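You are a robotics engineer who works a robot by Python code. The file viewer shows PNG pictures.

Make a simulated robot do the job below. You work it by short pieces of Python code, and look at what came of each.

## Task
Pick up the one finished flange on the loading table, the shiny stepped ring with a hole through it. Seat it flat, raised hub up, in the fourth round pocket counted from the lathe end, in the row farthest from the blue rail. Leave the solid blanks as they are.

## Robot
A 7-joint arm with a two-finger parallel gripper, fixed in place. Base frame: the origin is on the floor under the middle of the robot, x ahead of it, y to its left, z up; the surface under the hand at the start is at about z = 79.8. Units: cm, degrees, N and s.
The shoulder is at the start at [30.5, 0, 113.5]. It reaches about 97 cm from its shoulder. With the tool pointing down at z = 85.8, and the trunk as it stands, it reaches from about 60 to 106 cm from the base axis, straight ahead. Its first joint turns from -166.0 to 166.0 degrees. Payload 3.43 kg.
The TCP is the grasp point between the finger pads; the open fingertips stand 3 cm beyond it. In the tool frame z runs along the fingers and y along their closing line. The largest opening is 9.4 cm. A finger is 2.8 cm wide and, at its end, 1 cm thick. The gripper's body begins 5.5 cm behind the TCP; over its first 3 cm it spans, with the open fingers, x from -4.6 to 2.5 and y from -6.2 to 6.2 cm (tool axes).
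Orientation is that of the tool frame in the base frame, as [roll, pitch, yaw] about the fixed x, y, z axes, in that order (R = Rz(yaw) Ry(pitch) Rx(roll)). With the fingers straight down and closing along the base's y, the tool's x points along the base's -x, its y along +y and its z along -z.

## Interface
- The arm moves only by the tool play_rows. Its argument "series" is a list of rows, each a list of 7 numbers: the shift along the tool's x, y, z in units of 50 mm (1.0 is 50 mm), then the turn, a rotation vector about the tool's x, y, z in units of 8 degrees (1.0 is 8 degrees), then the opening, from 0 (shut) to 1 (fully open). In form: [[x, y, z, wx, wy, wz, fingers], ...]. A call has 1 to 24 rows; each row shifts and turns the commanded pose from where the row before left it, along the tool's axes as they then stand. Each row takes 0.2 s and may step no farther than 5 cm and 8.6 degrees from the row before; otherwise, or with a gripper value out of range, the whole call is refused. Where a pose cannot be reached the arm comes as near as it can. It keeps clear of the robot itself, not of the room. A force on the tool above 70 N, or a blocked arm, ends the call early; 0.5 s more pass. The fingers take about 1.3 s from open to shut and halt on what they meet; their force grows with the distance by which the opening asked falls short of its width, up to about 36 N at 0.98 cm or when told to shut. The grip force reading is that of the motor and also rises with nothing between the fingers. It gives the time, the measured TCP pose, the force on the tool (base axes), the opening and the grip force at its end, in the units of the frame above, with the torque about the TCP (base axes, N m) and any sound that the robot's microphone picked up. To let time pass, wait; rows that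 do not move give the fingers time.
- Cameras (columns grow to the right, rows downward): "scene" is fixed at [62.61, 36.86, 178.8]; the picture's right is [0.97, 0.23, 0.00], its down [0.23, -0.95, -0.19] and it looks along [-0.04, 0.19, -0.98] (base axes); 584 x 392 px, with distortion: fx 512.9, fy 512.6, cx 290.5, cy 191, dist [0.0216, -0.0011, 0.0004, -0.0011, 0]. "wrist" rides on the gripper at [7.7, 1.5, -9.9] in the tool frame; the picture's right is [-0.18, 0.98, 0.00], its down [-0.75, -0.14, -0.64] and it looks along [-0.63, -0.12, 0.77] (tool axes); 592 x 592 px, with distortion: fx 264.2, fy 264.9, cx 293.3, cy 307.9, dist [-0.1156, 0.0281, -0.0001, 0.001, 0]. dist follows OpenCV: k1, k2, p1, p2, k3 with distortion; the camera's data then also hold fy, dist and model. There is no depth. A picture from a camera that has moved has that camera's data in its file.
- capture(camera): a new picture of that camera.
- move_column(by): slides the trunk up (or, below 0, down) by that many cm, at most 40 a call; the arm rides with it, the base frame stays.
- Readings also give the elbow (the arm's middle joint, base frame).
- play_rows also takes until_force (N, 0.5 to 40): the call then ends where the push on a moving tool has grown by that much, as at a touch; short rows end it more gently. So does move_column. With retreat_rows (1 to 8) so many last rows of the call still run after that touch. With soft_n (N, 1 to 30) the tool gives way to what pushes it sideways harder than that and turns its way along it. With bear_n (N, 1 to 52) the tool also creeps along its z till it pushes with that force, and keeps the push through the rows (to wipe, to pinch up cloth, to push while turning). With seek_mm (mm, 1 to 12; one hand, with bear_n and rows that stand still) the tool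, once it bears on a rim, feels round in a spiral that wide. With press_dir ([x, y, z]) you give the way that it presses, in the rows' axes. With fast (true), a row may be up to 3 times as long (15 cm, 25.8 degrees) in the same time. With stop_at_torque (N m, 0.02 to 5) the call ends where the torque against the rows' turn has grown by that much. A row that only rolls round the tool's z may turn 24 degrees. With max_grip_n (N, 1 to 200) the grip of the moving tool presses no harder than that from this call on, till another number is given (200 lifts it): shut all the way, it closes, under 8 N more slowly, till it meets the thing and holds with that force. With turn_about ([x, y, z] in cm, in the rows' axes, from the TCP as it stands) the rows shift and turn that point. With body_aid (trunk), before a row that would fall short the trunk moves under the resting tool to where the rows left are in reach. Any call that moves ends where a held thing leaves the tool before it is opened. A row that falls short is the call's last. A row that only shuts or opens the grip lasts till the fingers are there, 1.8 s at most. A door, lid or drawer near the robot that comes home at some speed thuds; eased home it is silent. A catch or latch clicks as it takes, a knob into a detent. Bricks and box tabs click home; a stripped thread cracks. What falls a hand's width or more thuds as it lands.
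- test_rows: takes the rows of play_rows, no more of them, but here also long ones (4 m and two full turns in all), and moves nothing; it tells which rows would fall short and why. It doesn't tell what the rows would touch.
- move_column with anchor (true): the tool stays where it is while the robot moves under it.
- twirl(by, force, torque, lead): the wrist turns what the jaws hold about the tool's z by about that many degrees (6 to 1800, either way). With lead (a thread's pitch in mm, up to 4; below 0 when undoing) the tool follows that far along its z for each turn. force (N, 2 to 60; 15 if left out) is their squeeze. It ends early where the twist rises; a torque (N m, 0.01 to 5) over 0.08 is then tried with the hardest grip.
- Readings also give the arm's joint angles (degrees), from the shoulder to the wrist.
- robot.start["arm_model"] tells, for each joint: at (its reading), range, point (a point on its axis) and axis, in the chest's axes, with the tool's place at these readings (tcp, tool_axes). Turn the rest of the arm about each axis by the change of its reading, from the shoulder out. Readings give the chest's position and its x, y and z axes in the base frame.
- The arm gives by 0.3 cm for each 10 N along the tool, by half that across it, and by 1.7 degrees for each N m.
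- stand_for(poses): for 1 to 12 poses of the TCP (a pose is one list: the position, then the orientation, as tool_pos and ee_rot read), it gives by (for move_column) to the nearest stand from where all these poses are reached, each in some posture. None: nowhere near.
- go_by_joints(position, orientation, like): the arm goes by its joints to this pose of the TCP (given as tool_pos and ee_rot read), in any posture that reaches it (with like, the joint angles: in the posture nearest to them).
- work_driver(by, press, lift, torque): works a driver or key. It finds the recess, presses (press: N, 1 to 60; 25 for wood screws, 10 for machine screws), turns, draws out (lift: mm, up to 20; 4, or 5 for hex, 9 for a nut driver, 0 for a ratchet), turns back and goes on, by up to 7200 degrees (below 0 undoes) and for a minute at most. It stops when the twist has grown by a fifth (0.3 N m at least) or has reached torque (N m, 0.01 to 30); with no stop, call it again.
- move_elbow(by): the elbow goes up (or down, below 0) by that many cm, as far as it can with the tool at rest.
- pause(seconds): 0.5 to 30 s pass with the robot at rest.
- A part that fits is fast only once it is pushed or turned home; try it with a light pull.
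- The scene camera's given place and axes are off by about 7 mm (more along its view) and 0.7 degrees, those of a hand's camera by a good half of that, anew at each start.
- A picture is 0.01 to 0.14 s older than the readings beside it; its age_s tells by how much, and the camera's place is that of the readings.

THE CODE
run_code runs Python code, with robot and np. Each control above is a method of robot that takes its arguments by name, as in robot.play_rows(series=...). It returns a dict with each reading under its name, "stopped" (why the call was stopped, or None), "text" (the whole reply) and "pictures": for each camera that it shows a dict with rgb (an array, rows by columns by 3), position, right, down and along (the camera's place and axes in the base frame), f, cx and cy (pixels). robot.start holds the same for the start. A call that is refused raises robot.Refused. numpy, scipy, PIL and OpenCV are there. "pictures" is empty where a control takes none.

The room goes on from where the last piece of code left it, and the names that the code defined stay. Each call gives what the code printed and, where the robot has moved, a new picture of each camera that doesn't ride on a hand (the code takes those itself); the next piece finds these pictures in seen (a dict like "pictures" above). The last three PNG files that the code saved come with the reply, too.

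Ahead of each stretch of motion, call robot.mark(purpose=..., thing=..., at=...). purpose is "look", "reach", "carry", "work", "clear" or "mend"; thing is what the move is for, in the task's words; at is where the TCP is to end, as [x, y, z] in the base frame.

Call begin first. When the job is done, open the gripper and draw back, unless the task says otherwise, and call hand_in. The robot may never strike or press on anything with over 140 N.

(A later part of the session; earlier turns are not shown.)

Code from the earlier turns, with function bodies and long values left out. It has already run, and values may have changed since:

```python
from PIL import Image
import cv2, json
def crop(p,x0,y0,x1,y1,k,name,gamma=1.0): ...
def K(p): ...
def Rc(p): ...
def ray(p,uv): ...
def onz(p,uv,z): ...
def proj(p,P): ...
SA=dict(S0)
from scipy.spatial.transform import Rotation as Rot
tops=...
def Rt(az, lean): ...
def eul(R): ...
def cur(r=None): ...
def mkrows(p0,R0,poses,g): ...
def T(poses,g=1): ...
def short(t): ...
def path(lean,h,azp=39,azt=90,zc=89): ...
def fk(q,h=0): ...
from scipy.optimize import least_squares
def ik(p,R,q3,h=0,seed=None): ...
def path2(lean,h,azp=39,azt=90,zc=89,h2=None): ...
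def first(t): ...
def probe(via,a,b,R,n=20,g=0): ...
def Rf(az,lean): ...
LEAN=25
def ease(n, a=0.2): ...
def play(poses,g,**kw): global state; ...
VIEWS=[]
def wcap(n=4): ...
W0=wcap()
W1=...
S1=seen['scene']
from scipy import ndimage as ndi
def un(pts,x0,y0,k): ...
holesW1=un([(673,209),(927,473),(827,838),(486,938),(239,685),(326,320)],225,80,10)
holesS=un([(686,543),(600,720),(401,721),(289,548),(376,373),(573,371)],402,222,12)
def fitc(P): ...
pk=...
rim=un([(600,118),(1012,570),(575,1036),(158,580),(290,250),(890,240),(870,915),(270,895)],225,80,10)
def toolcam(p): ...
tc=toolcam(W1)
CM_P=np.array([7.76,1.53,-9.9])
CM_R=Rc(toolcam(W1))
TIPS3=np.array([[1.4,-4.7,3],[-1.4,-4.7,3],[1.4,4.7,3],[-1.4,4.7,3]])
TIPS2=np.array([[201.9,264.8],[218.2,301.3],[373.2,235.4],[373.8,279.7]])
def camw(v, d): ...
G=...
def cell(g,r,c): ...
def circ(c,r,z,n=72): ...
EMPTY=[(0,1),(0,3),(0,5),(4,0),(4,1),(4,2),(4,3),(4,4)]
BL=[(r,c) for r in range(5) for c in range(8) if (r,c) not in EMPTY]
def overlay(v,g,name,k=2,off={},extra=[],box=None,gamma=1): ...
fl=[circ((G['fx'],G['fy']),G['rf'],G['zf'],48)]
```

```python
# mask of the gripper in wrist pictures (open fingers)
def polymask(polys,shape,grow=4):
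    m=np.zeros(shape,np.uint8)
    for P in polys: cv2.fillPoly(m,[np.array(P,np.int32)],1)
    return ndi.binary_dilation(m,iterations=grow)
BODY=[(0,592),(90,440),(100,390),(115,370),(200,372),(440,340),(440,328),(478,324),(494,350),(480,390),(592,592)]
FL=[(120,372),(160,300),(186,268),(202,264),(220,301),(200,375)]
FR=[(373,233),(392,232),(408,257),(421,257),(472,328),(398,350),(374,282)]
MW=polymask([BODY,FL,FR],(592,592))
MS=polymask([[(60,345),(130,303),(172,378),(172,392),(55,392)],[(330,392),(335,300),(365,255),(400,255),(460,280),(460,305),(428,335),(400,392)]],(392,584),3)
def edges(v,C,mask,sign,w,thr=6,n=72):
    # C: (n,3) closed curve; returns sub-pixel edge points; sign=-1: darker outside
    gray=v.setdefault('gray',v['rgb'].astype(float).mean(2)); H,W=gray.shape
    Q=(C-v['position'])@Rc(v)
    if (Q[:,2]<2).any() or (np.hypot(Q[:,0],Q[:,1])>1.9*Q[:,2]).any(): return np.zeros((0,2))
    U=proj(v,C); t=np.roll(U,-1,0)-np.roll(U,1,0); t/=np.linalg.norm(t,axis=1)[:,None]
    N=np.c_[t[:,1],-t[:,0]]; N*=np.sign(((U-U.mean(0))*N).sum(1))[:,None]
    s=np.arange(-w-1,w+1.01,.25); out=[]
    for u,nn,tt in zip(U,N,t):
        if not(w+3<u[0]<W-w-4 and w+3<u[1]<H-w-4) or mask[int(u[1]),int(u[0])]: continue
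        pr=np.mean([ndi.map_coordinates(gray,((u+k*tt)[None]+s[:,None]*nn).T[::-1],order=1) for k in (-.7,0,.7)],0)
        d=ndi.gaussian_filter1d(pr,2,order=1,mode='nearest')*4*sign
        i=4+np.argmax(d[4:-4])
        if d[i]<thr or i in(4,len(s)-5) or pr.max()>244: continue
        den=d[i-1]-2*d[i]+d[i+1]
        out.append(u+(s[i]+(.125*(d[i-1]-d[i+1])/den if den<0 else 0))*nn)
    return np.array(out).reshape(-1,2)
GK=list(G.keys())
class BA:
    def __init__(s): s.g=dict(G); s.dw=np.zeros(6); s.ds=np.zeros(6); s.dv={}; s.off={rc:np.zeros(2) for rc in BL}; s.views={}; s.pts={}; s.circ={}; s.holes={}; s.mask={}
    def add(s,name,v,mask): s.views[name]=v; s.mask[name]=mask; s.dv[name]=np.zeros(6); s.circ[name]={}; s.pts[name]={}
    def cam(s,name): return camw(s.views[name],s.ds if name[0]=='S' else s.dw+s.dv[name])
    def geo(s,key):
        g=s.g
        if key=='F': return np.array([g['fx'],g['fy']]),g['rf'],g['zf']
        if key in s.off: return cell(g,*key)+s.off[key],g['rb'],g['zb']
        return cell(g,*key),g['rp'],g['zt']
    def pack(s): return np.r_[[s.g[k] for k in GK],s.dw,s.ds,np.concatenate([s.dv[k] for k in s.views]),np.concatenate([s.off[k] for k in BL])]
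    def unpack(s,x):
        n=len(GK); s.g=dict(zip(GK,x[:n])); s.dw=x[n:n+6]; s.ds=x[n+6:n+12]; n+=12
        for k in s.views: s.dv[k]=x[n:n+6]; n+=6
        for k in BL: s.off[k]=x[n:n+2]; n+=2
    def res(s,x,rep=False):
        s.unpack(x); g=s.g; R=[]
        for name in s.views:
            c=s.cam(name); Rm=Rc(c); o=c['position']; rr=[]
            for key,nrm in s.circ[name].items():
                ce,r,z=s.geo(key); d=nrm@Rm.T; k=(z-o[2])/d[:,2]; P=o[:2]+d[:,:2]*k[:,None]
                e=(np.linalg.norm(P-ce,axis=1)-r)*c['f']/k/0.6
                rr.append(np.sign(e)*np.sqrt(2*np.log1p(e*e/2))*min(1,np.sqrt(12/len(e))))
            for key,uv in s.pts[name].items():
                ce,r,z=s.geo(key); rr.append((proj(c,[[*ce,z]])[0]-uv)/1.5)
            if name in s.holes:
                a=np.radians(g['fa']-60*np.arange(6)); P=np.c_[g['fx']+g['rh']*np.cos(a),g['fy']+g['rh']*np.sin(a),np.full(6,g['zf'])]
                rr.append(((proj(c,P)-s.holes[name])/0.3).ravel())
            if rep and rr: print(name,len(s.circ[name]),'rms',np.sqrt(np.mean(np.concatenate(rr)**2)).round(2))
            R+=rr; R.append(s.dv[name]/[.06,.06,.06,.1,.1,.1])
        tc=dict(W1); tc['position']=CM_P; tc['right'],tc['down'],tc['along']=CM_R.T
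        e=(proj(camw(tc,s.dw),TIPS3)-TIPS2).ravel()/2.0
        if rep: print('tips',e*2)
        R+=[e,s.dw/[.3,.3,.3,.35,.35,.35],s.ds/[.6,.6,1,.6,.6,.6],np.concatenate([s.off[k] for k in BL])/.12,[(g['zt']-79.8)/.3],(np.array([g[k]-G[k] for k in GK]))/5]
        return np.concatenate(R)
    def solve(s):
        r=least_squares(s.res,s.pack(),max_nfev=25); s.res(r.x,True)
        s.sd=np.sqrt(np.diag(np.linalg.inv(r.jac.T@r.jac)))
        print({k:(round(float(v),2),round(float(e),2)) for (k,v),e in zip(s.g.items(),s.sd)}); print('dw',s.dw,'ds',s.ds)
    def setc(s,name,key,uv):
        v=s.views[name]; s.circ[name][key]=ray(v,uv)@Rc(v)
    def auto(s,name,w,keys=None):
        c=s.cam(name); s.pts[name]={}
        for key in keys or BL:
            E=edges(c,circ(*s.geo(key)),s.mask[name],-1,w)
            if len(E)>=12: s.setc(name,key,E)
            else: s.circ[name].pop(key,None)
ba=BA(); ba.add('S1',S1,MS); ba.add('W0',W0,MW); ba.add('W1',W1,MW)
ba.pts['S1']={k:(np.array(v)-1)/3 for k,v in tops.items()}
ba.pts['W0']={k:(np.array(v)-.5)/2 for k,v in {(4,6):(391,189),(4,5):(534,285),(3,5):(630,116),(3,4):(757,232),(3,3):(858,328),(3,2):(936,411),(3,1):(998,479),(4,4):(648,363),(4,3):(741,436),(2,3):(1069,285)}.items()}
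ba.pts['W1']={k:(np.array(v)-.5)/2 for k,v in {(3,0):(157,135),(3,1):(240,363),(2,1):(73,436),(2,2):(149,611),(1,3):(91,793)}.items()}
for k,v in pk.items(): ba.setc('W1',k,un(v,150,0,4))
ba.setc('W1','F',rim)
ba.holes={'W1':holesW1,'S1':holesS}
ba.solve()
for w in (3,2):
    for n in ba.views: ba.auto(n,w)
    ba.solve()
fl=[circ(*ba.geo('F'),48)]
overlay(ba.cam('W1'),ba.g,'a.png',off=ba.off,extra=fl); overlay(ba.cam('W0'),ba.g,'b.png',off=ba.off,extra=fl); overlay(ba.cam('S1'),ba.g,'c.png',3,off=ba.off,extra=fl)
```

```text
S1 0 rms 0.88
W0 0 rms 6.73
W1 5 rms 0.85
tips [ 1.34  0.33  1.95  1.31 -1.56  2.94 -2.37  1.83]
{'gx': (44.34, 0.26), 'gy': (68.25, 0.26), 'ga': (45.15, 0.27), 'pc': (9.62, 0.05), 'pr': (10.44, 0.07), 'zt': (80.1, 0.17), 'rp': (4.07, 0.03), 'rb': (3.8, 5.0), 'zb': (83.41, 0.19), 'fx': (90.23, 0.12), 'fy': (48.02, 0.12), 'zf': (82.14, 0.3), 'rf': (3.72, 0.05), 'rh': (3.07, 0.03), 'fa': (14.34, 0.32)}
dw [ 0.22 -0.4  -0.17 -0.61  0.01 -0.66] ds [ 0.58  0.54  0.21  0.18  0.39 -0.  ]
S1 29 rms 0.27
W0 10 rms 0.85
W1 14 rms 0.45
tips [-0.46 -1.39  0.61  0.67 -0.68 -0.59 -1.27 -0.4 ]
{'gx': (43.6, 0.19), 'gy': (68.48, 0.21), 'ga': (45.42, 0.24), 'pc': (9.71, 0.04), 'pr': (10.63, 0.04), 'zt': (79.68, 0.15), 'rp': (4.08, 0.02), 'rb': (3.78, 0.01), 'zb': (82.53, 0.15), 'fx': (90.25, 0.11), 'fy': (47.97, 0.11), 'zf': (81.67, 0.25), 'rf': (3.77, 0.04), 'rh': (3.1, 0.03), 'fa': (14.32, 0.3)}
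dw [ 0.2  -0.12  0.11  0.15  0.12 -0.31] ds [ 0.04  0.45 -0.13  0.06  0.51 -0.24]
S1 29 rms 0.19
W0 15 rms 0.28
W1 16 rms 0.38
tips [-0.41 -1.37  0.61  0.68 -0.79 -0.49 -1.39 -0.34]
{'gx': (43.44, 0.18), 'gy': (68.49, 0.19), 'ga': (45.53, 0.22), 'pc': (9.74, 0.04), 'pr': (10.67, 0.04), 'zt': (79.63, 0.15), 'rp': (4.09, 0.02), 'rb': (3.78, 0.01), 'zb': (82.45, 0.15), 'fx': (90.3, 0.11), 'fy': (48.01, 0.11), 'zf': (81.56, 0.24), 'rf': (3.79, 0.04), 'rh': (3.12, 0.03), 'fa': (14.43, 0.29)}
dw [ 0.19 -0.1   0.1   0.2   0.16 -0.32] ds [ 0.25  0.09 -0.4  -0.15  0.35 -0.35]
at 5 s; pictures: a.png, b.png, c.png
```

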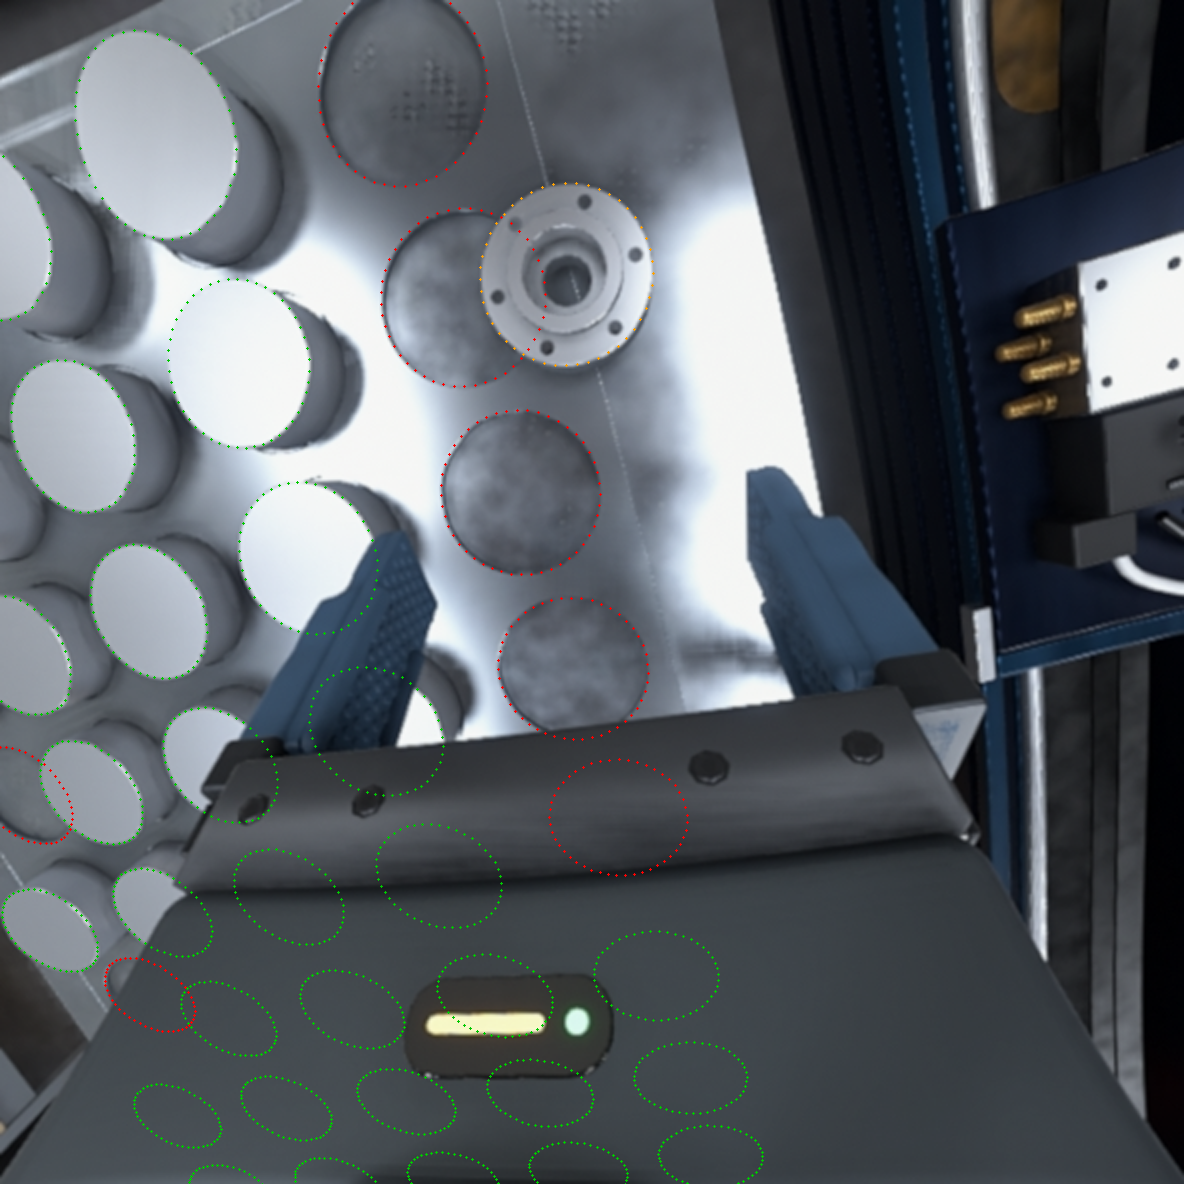

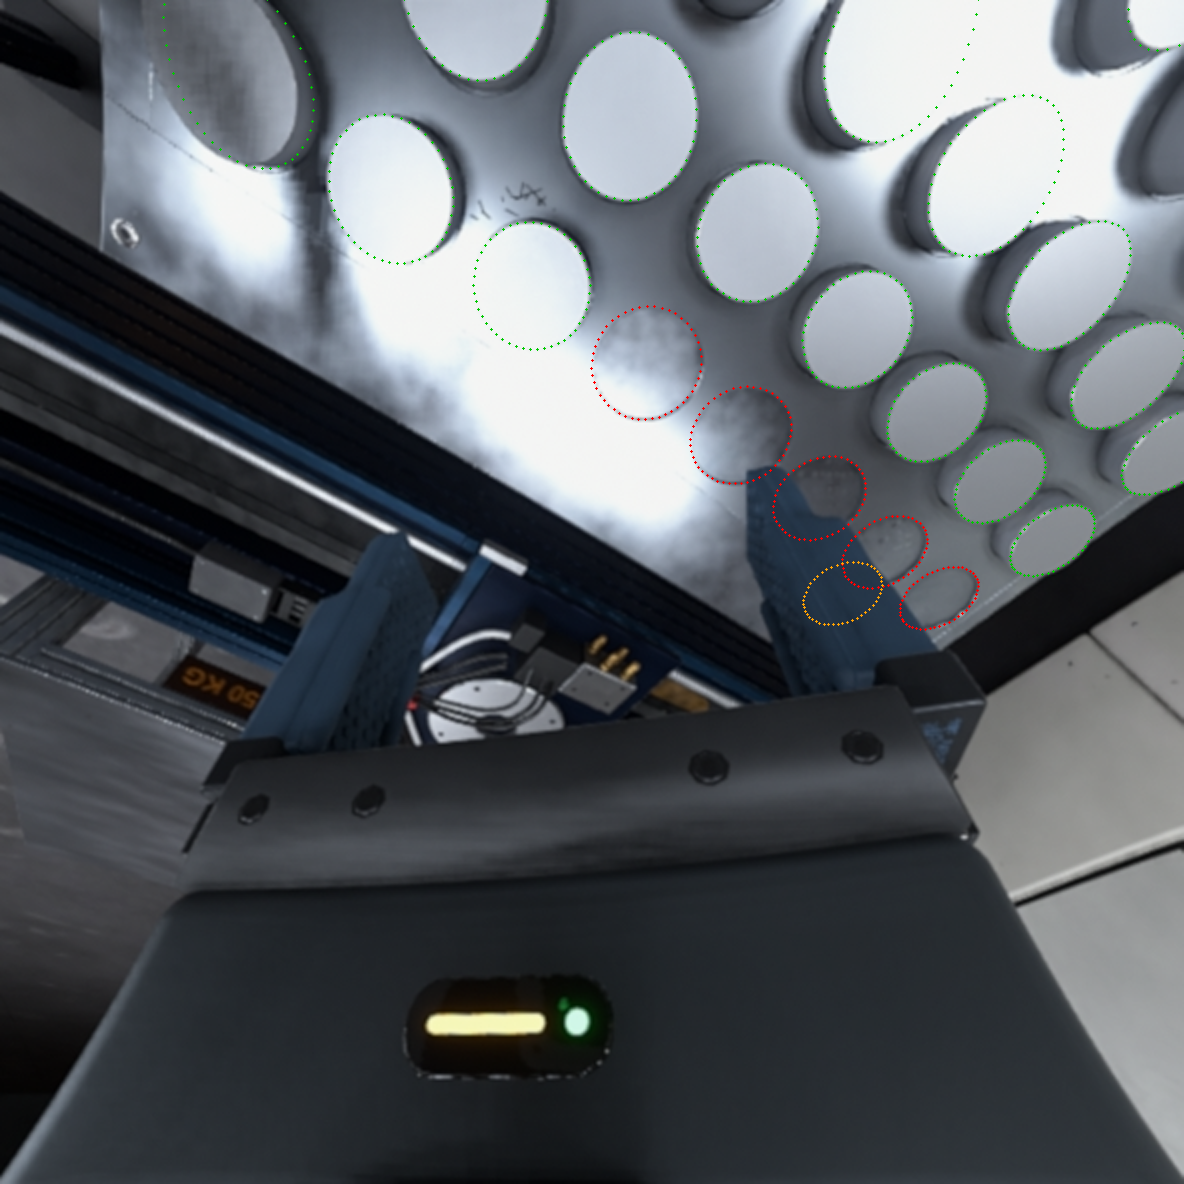

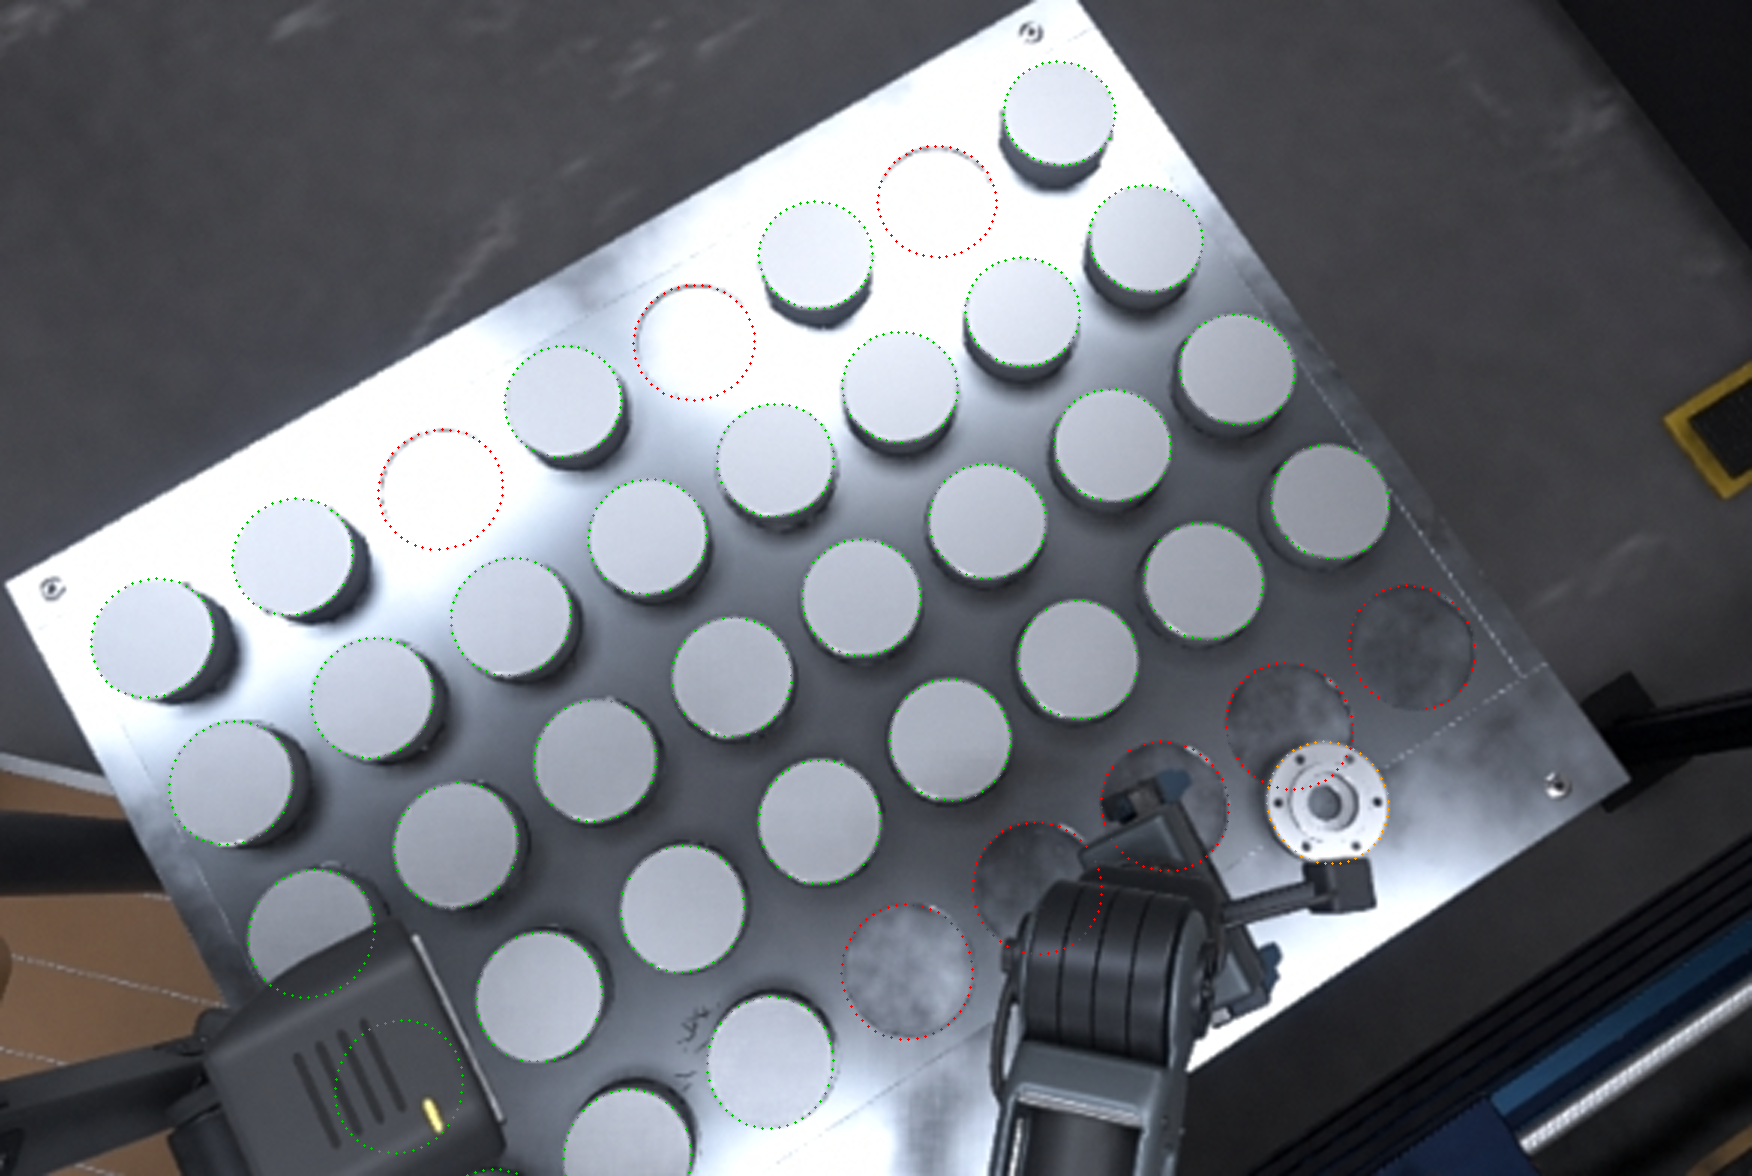

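```python
def U(az): return np.array([np.cos(np.radians(az)),np.sin(np.radians(az)),0])
F=np.array([ba.g['fx'],ba.g['fy'],0]); PK=np.array([ba.g['gx'],ba.g['gy'],0]); Z=np.array([0,0,1.])
Gp=F-0.7*U(39)+83.6*Z; B=Gp+2.4*Z-0.4*U(39)
for azt in (90,95):
    Pp=PK-0.7*U(azt)
    print(azt,T([(B,Rf(39,LEAN)),(Gp,Rf(39,LEAN)),(Gp+6*Z,Rf(39,LEAN)),((Gp+Pp)/2*[1,1,0]+90*Z,Rf(67,LEAN)),(Pp+88*Z,Rf(azt,LEAN)),(Pp+83.1*Z,Rf(azt,LEAN)),(Pp+83.1*Z+[-.7,.7,0],Rf(azt,LEAN))]))
p0,R0=cur()
s=ease(8,0.3)
poses=[(p0+(B-p0)*np.array([1-(1-u)**1.25,1-(1-u)**1.25,u]),Rf(39,LEAN)) for u in s]
robot.mark(purpose='reach',thing='finished flange',at=Gp.round(2).tolist())
if play(poses,1):
    W2=wcap()
    fl=[circ(*ba.geo('F'),48)]
    overlay(camw(W2,ba.dw),ba.g,'a.png',off=ba.off,extra=fl)
    crop(W2,200,170,390,360,6,'b.png')
```

```text
90 every row is in reach
95 every row is in reach
t: 7.4
tool_pos: [89.5, 47.38, 85.91]
ee_rot: [179.9, -24.9, 38.7]
contact_force: [-0.1, 0.6, -0.9]
ft_torque: [0.01, 0.0, 0.02]
finger_gap: 9.4
gripper_force: 0.1
joint angles: [-7.3, 88.0, -100.8, 68.1, -104.9, 60.0, 42.8]
elbow: [69.82, 8.86, 111.56]
joints allow a turn about the tool's z of: [160.0, -210.0]
trunk travel left (down, up): [-25.0, 24.0]
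chest position: [30.59, 0.13, 113.15]
chest axes: [[1.0, 0.0, -0.0017], [0.0, 1.0, -0.0008], [0.0017, 0.0008, 1.0]]
at 7 s; pictures: scene, a.png, b.png
```

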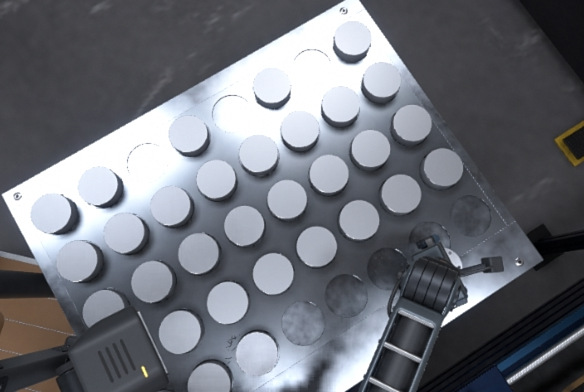

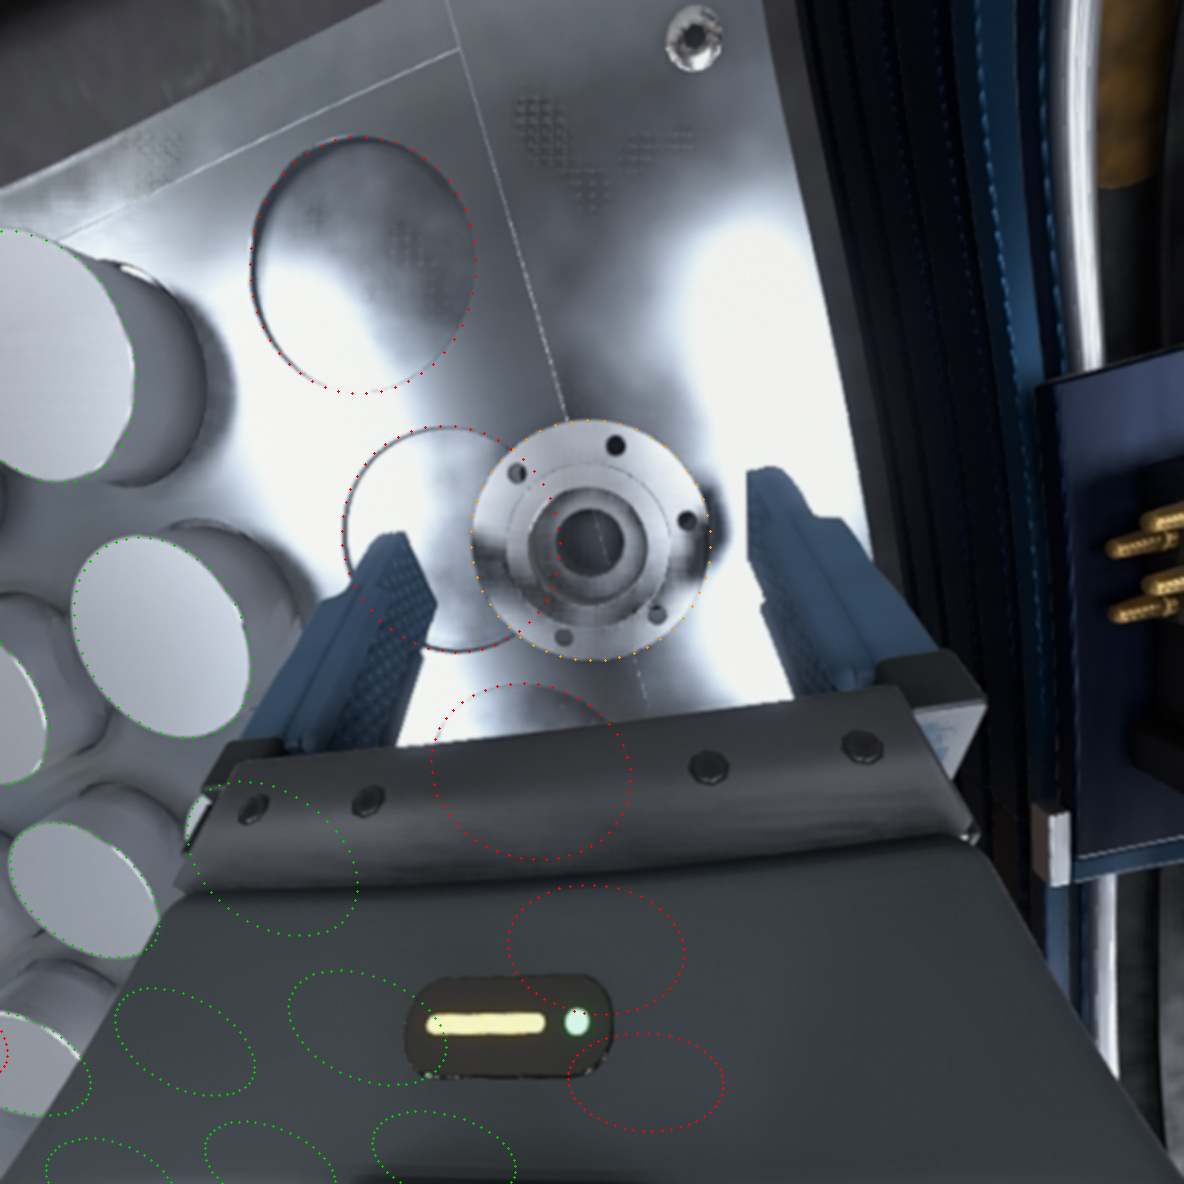

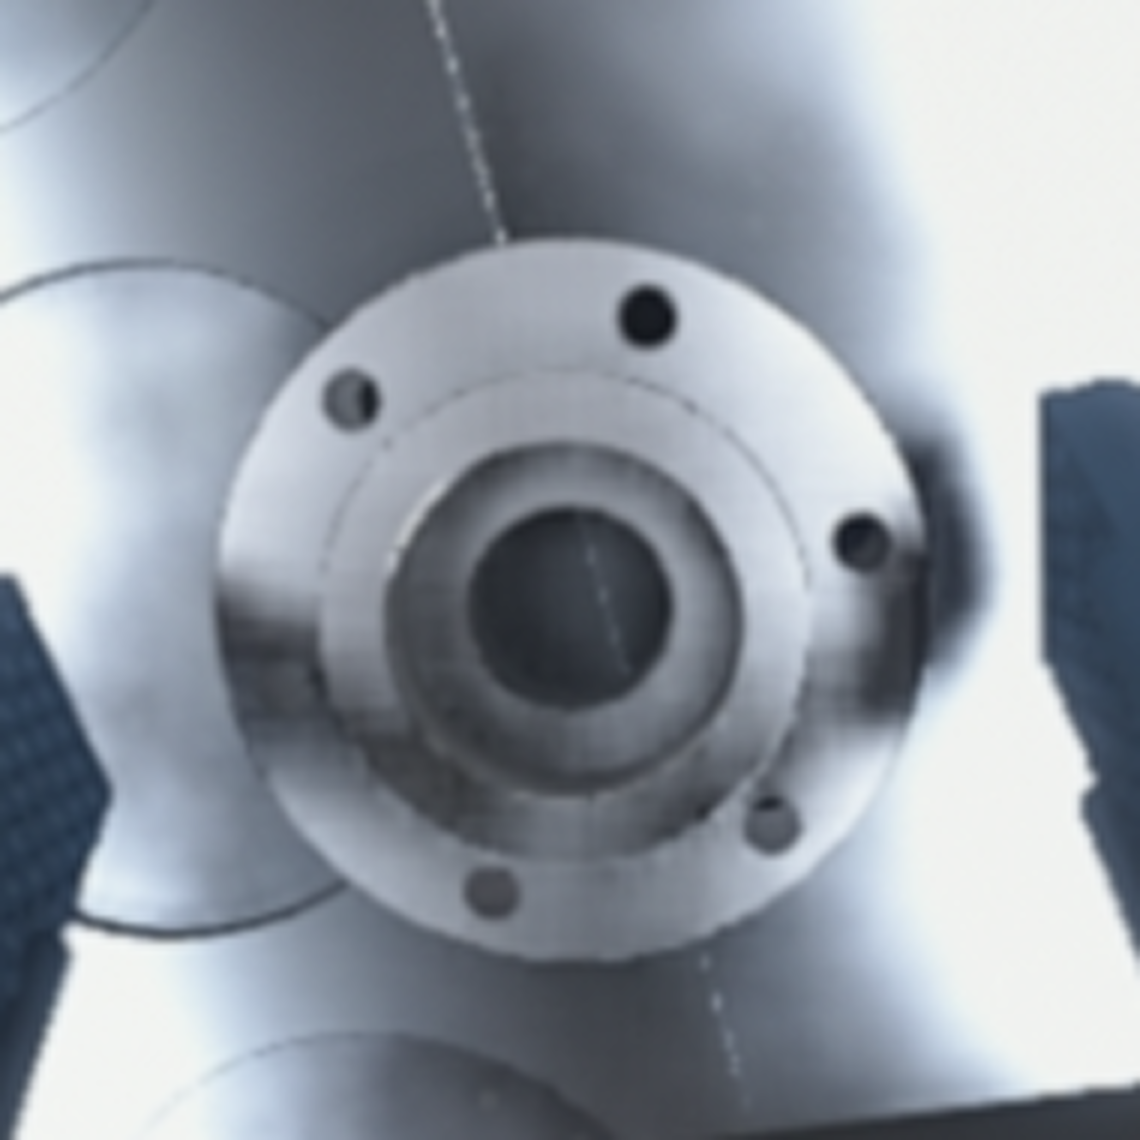

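```python
ba.add('W2',W2,MW)
rim2=un([(570,237),(929,580),(570,962),(216,600),(320,340),(820,335),(825,855),(315,860)],200,170,6)
c=ba.cam('W2')
E=edges(c,circ(*ba.geo('F')),MW,-1,2); print(len(E))
ba.setc('W2','F',np.r_[E,rim2[[2,3,6,7]]])
E=edges(ba.cam('W1'),circ(*ba.geo('F')),MW,-1,2); print(len(E)); ba.setc('W1','F',E)
h2=un([(648,317),(863,542),(773,826),(493,892),(283,680),(352,399)],200,170,6)
a=np.radians(ba.g['fa']-60*np.arange(6)); g=ba.g
pred=proj(c,np.c_[g['fx']+g['rh']*np.cos(a),g['fy']+g['rh']*np.sin(a),np.full(6,g['zf'])]); print(h2-pred)
h2[4]=pred[4]+np.delete(h2-pred,4,0).mean(0); ba.holes['W2']=h2
ba.auto('W2',2)
crop(W2,115,55,250,205,8,'a.png'); crop(W2,160,200,290,340,8,'b.png')
ba.solve()
```

```text
57
72
[[ 0.1  -0.67]
 [ 0.46 -0.4 ]
 [ 0.19 -0.28]
 [-0.03 -0.26]
 [-0.75 -2.06]
 [-0.2  -0.83]]
S1 29 rms 0.2
W0 15 rms 0.28
W1 16 rms 0.36
W2 6 rms 0.42
tips [-0.55 -1.45  0.5   0.64 -0.73 -0.65 -1.34 -0.45]
{'gx': (43.47, 0.14), 'gy': (68.48, 0.16), 'ga': (45.53, 0.19), 'pc': (9.74, 0.03), 'pr': (10.67, 0.03), 'zt': (79.64, 0.14), 'rp': (4.09, 0.02), 'rb': (3.78, 0.01), 'zb': (82.45, 0.13), 'fx': (90.31, 0.07), 'fy': (48.01, 0.07), 'zf': (81.6, 0.14), 'rf': (3.75, 0.02), 'rh': (3.12, 0.01), 'fa': (14.37, 0.22)}
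dw [ 0.18 -0.1   0.11  0.18  0.19 -0.31] ds [ 0.21  0.09 -0.38 -0.15  0.38 -0.36]
at 7 s; pictures: a.png, b.png
```

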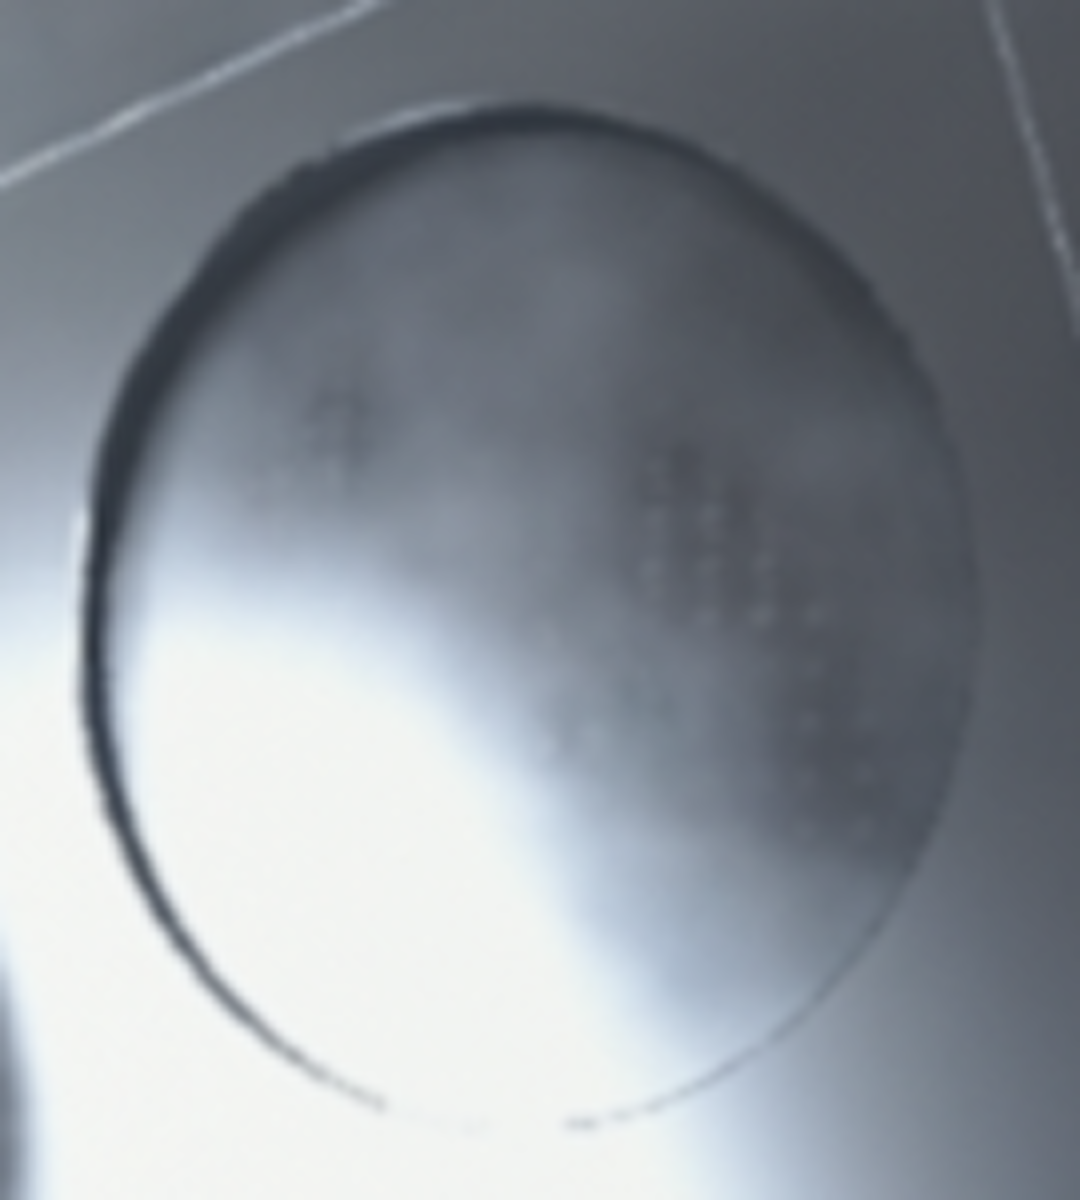

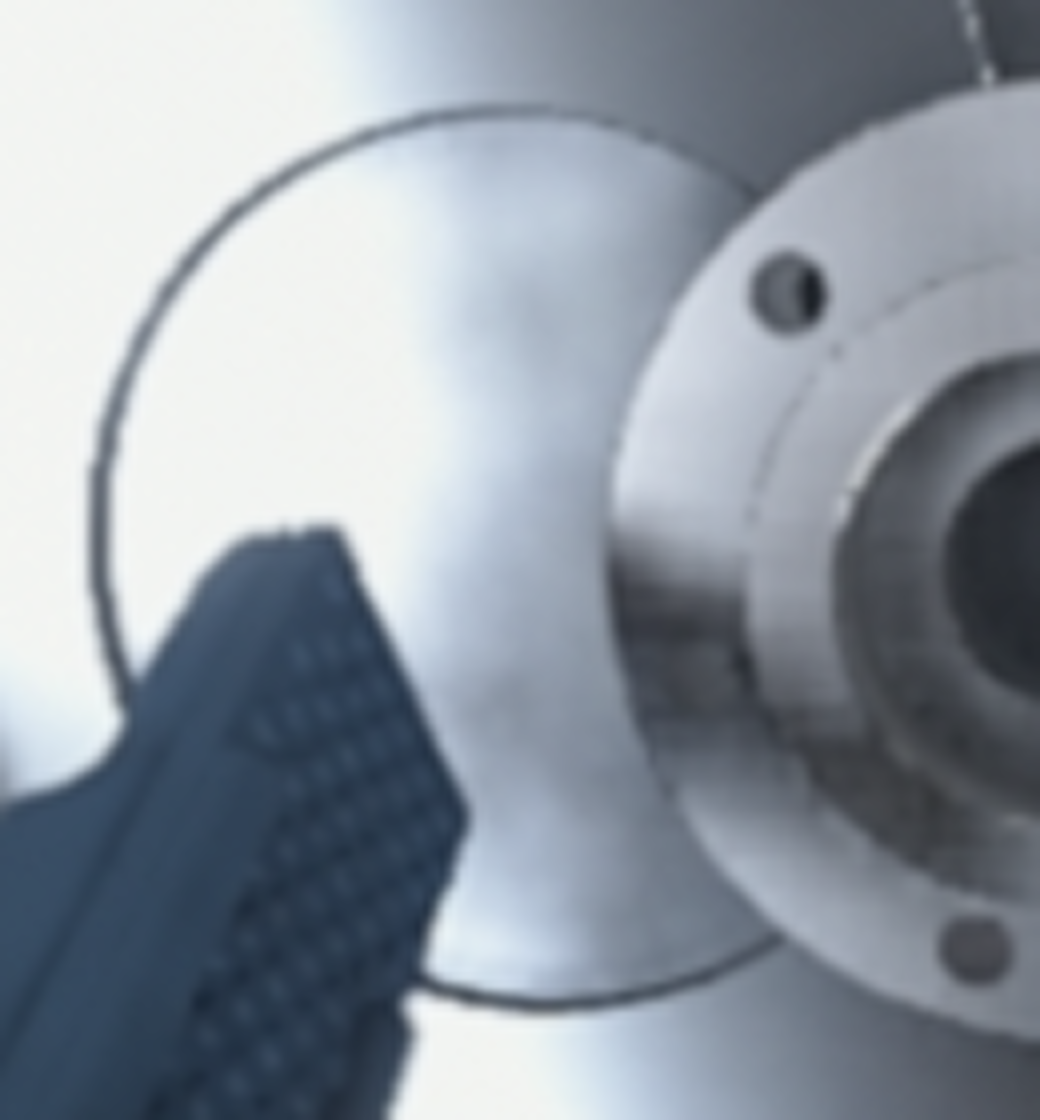

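```python
c=ba.cam('W2')
a_,b_=un([(88,500),(110,500)],160,200,8)
Pa=onz(c,[a_],ba.g['zt'])[0]; d=ray(c,[b_])[0]; o=c['position']
k=np.linalg.norm(Pa[:2]-o[:2])/np.linalg.norm(d[:2]); print('pocket depth',Pa[2]-(o+d*k)[2])
F=np.array([ba.g['fx'],ba.g['fy'],0]); Gp=F-0.7*U(39)+83.58*Z
p0,R0=cur()
s=ease(4,0.3)
poses=[(p0+(Gp-p0)*u,Rf(39,LEAN)) for u in s]
robot.mark(purpose='reach',thing='finished flange',at=Gp.round(2).tolist())
if play(poses+[poses[-1]]*2,[1,1,.97,.94,.94,0]):
    W3=wcap()
    crop(W3,150,170,450,400,4,'b.png')
```

```text
pocket depth 0.38606340389148386
t: 9.8
tool_pos: [89.68, 47.57, 83.51]
ee_rot: [-179.8, -24.9, 38.9]
contact_force: [-0.3, 1.0, 0.2]
mean force: [0.03, -0.04, 0.11]
ft_torque: [0.03, 0.08, -0.01]
finger_gap: 7.5
gripper_force: 35.9
joint angles: [-7.9, 86.1, -101.5, 66.2, -105.7, 58.1, 41.8]
elbow: [69.97, 9.24, 109.73]
joints allow a turn about the tool's z of: [140.0, -210.0]
trunk travel left (down, up): [-25.0, 24.0]
chest position: [30.58, 0.13, 113.15]
chest axes: [[1.0, 0.0, -0.0017], [0.0, 1.0, -0.0008], [0.0017, 0.0008, 1.0]]
at 10 s; pictures: scene, b.png
```

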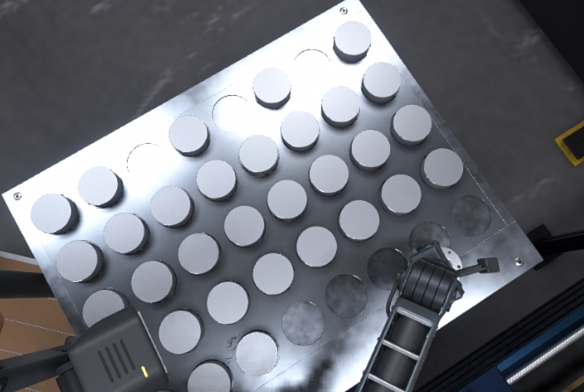

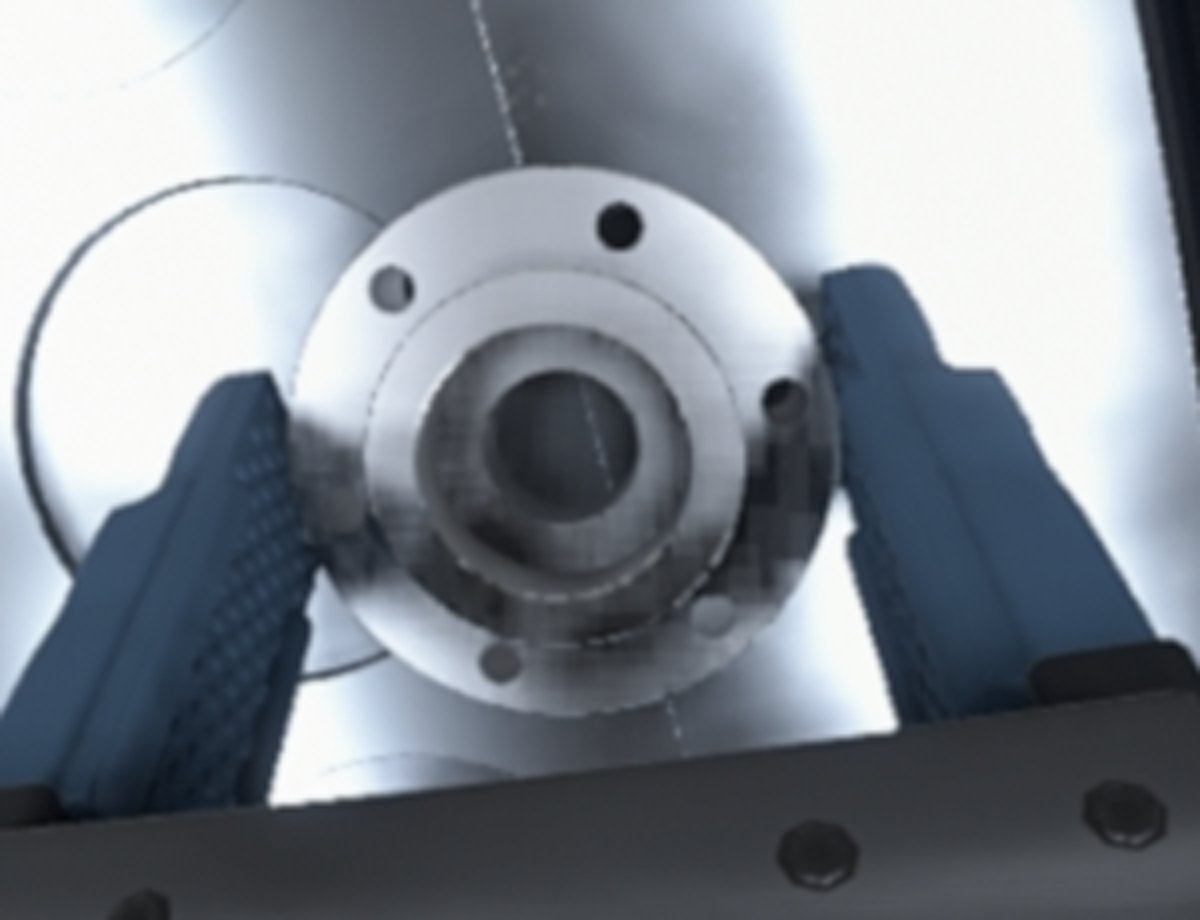

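```python
from scipy.interpolate import CubicSpline, PchipInterpolator
pG,RG_=cur()
AZT=92
PK=np.array([ba.g['gx'],ba.g['gy'],0]); Pp=PK-0.7*U(AZT)
C=Pp+[1.2,-3.2,88.4]
p0,R0=cur()
wp=np.array([p0,p0+[0,0,2.0],p0+[-.5,.15,4.6],p0+[-3.5,1.0,6.6],[72,52.5,90.5],[56,58.3,90.2],[48.5,62,89.3],C])
d=np.r_[0,np.cumsum(np.linalg.norm(np.diff(wp,axis=0),axis=1))]
sp=PchipInterpolator(d,wp); s=ease(24,0.3)*d[-1]
az=lambda x:39+(AZT-39)*np.clip((x-d[2])/(d[-1]-d[2]),0,1)
poses=[(sp(x),Rf(az(x),LEAN)) for x in s]
print(np.array([p for p,_ in poses]).round(1)[:9]); print(np.linalg.norm(np.array(mkrows(p0,R0,poses,0))[:,:3],axis=1).max()*5)
robot.mark(purpose='carry',thing='finished flange',at=(Pp+83.15*Z).round(2).tolist())
if play(poses,0):
    W4=wcap()
    overlay(camw(W4,ba.dw),ba.g,'a.png',off=ba.off)
    crop(W4,150,120,450,400,4,'b.png')
```

```text
[[89.7 47.6 83.7]
 [89.7 47.6 84.4]
 [89.7 47.6 85.5]
 [89.5 47.6 87.1]
 [88.8 47.8 88.7]
 [86.6 48.5 90. ]
 [84.  49.2 90.2]
 [81.  50.  90.4]
 [77.9 50.8 90.4]]
3.2653041789889805
t: 14.9
tool_pos: [44.72, 64.49, 88.4]
ee_rot: [179.9, -25.0, 92.2]
contact_force: [0.2, -0.6, -1.1]
ft_torque: [0.01, -0.01, 0.01]
finger_gap: 7.5
gripper_force: 35.7
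joint angles: [-32.3, 89.5, -98.4, 93.5, -106.7, 61.4, 38.9]
elbow: [62.21, 24.63, 112.52]
joints allow a turn about the tool's z of: [170.0, -60.0]
trunk travel left (down, up): [-25.0, 24.0]
chest position: [30.61, 0.14, 113.17]
chest axes: [[1.0, 0.0, -0.0014], [0.0, 1.0, -0.0013], [0.0014, 0.0013, 1.0]]
at 15 s; pictures: scene, a.png, b.png
```

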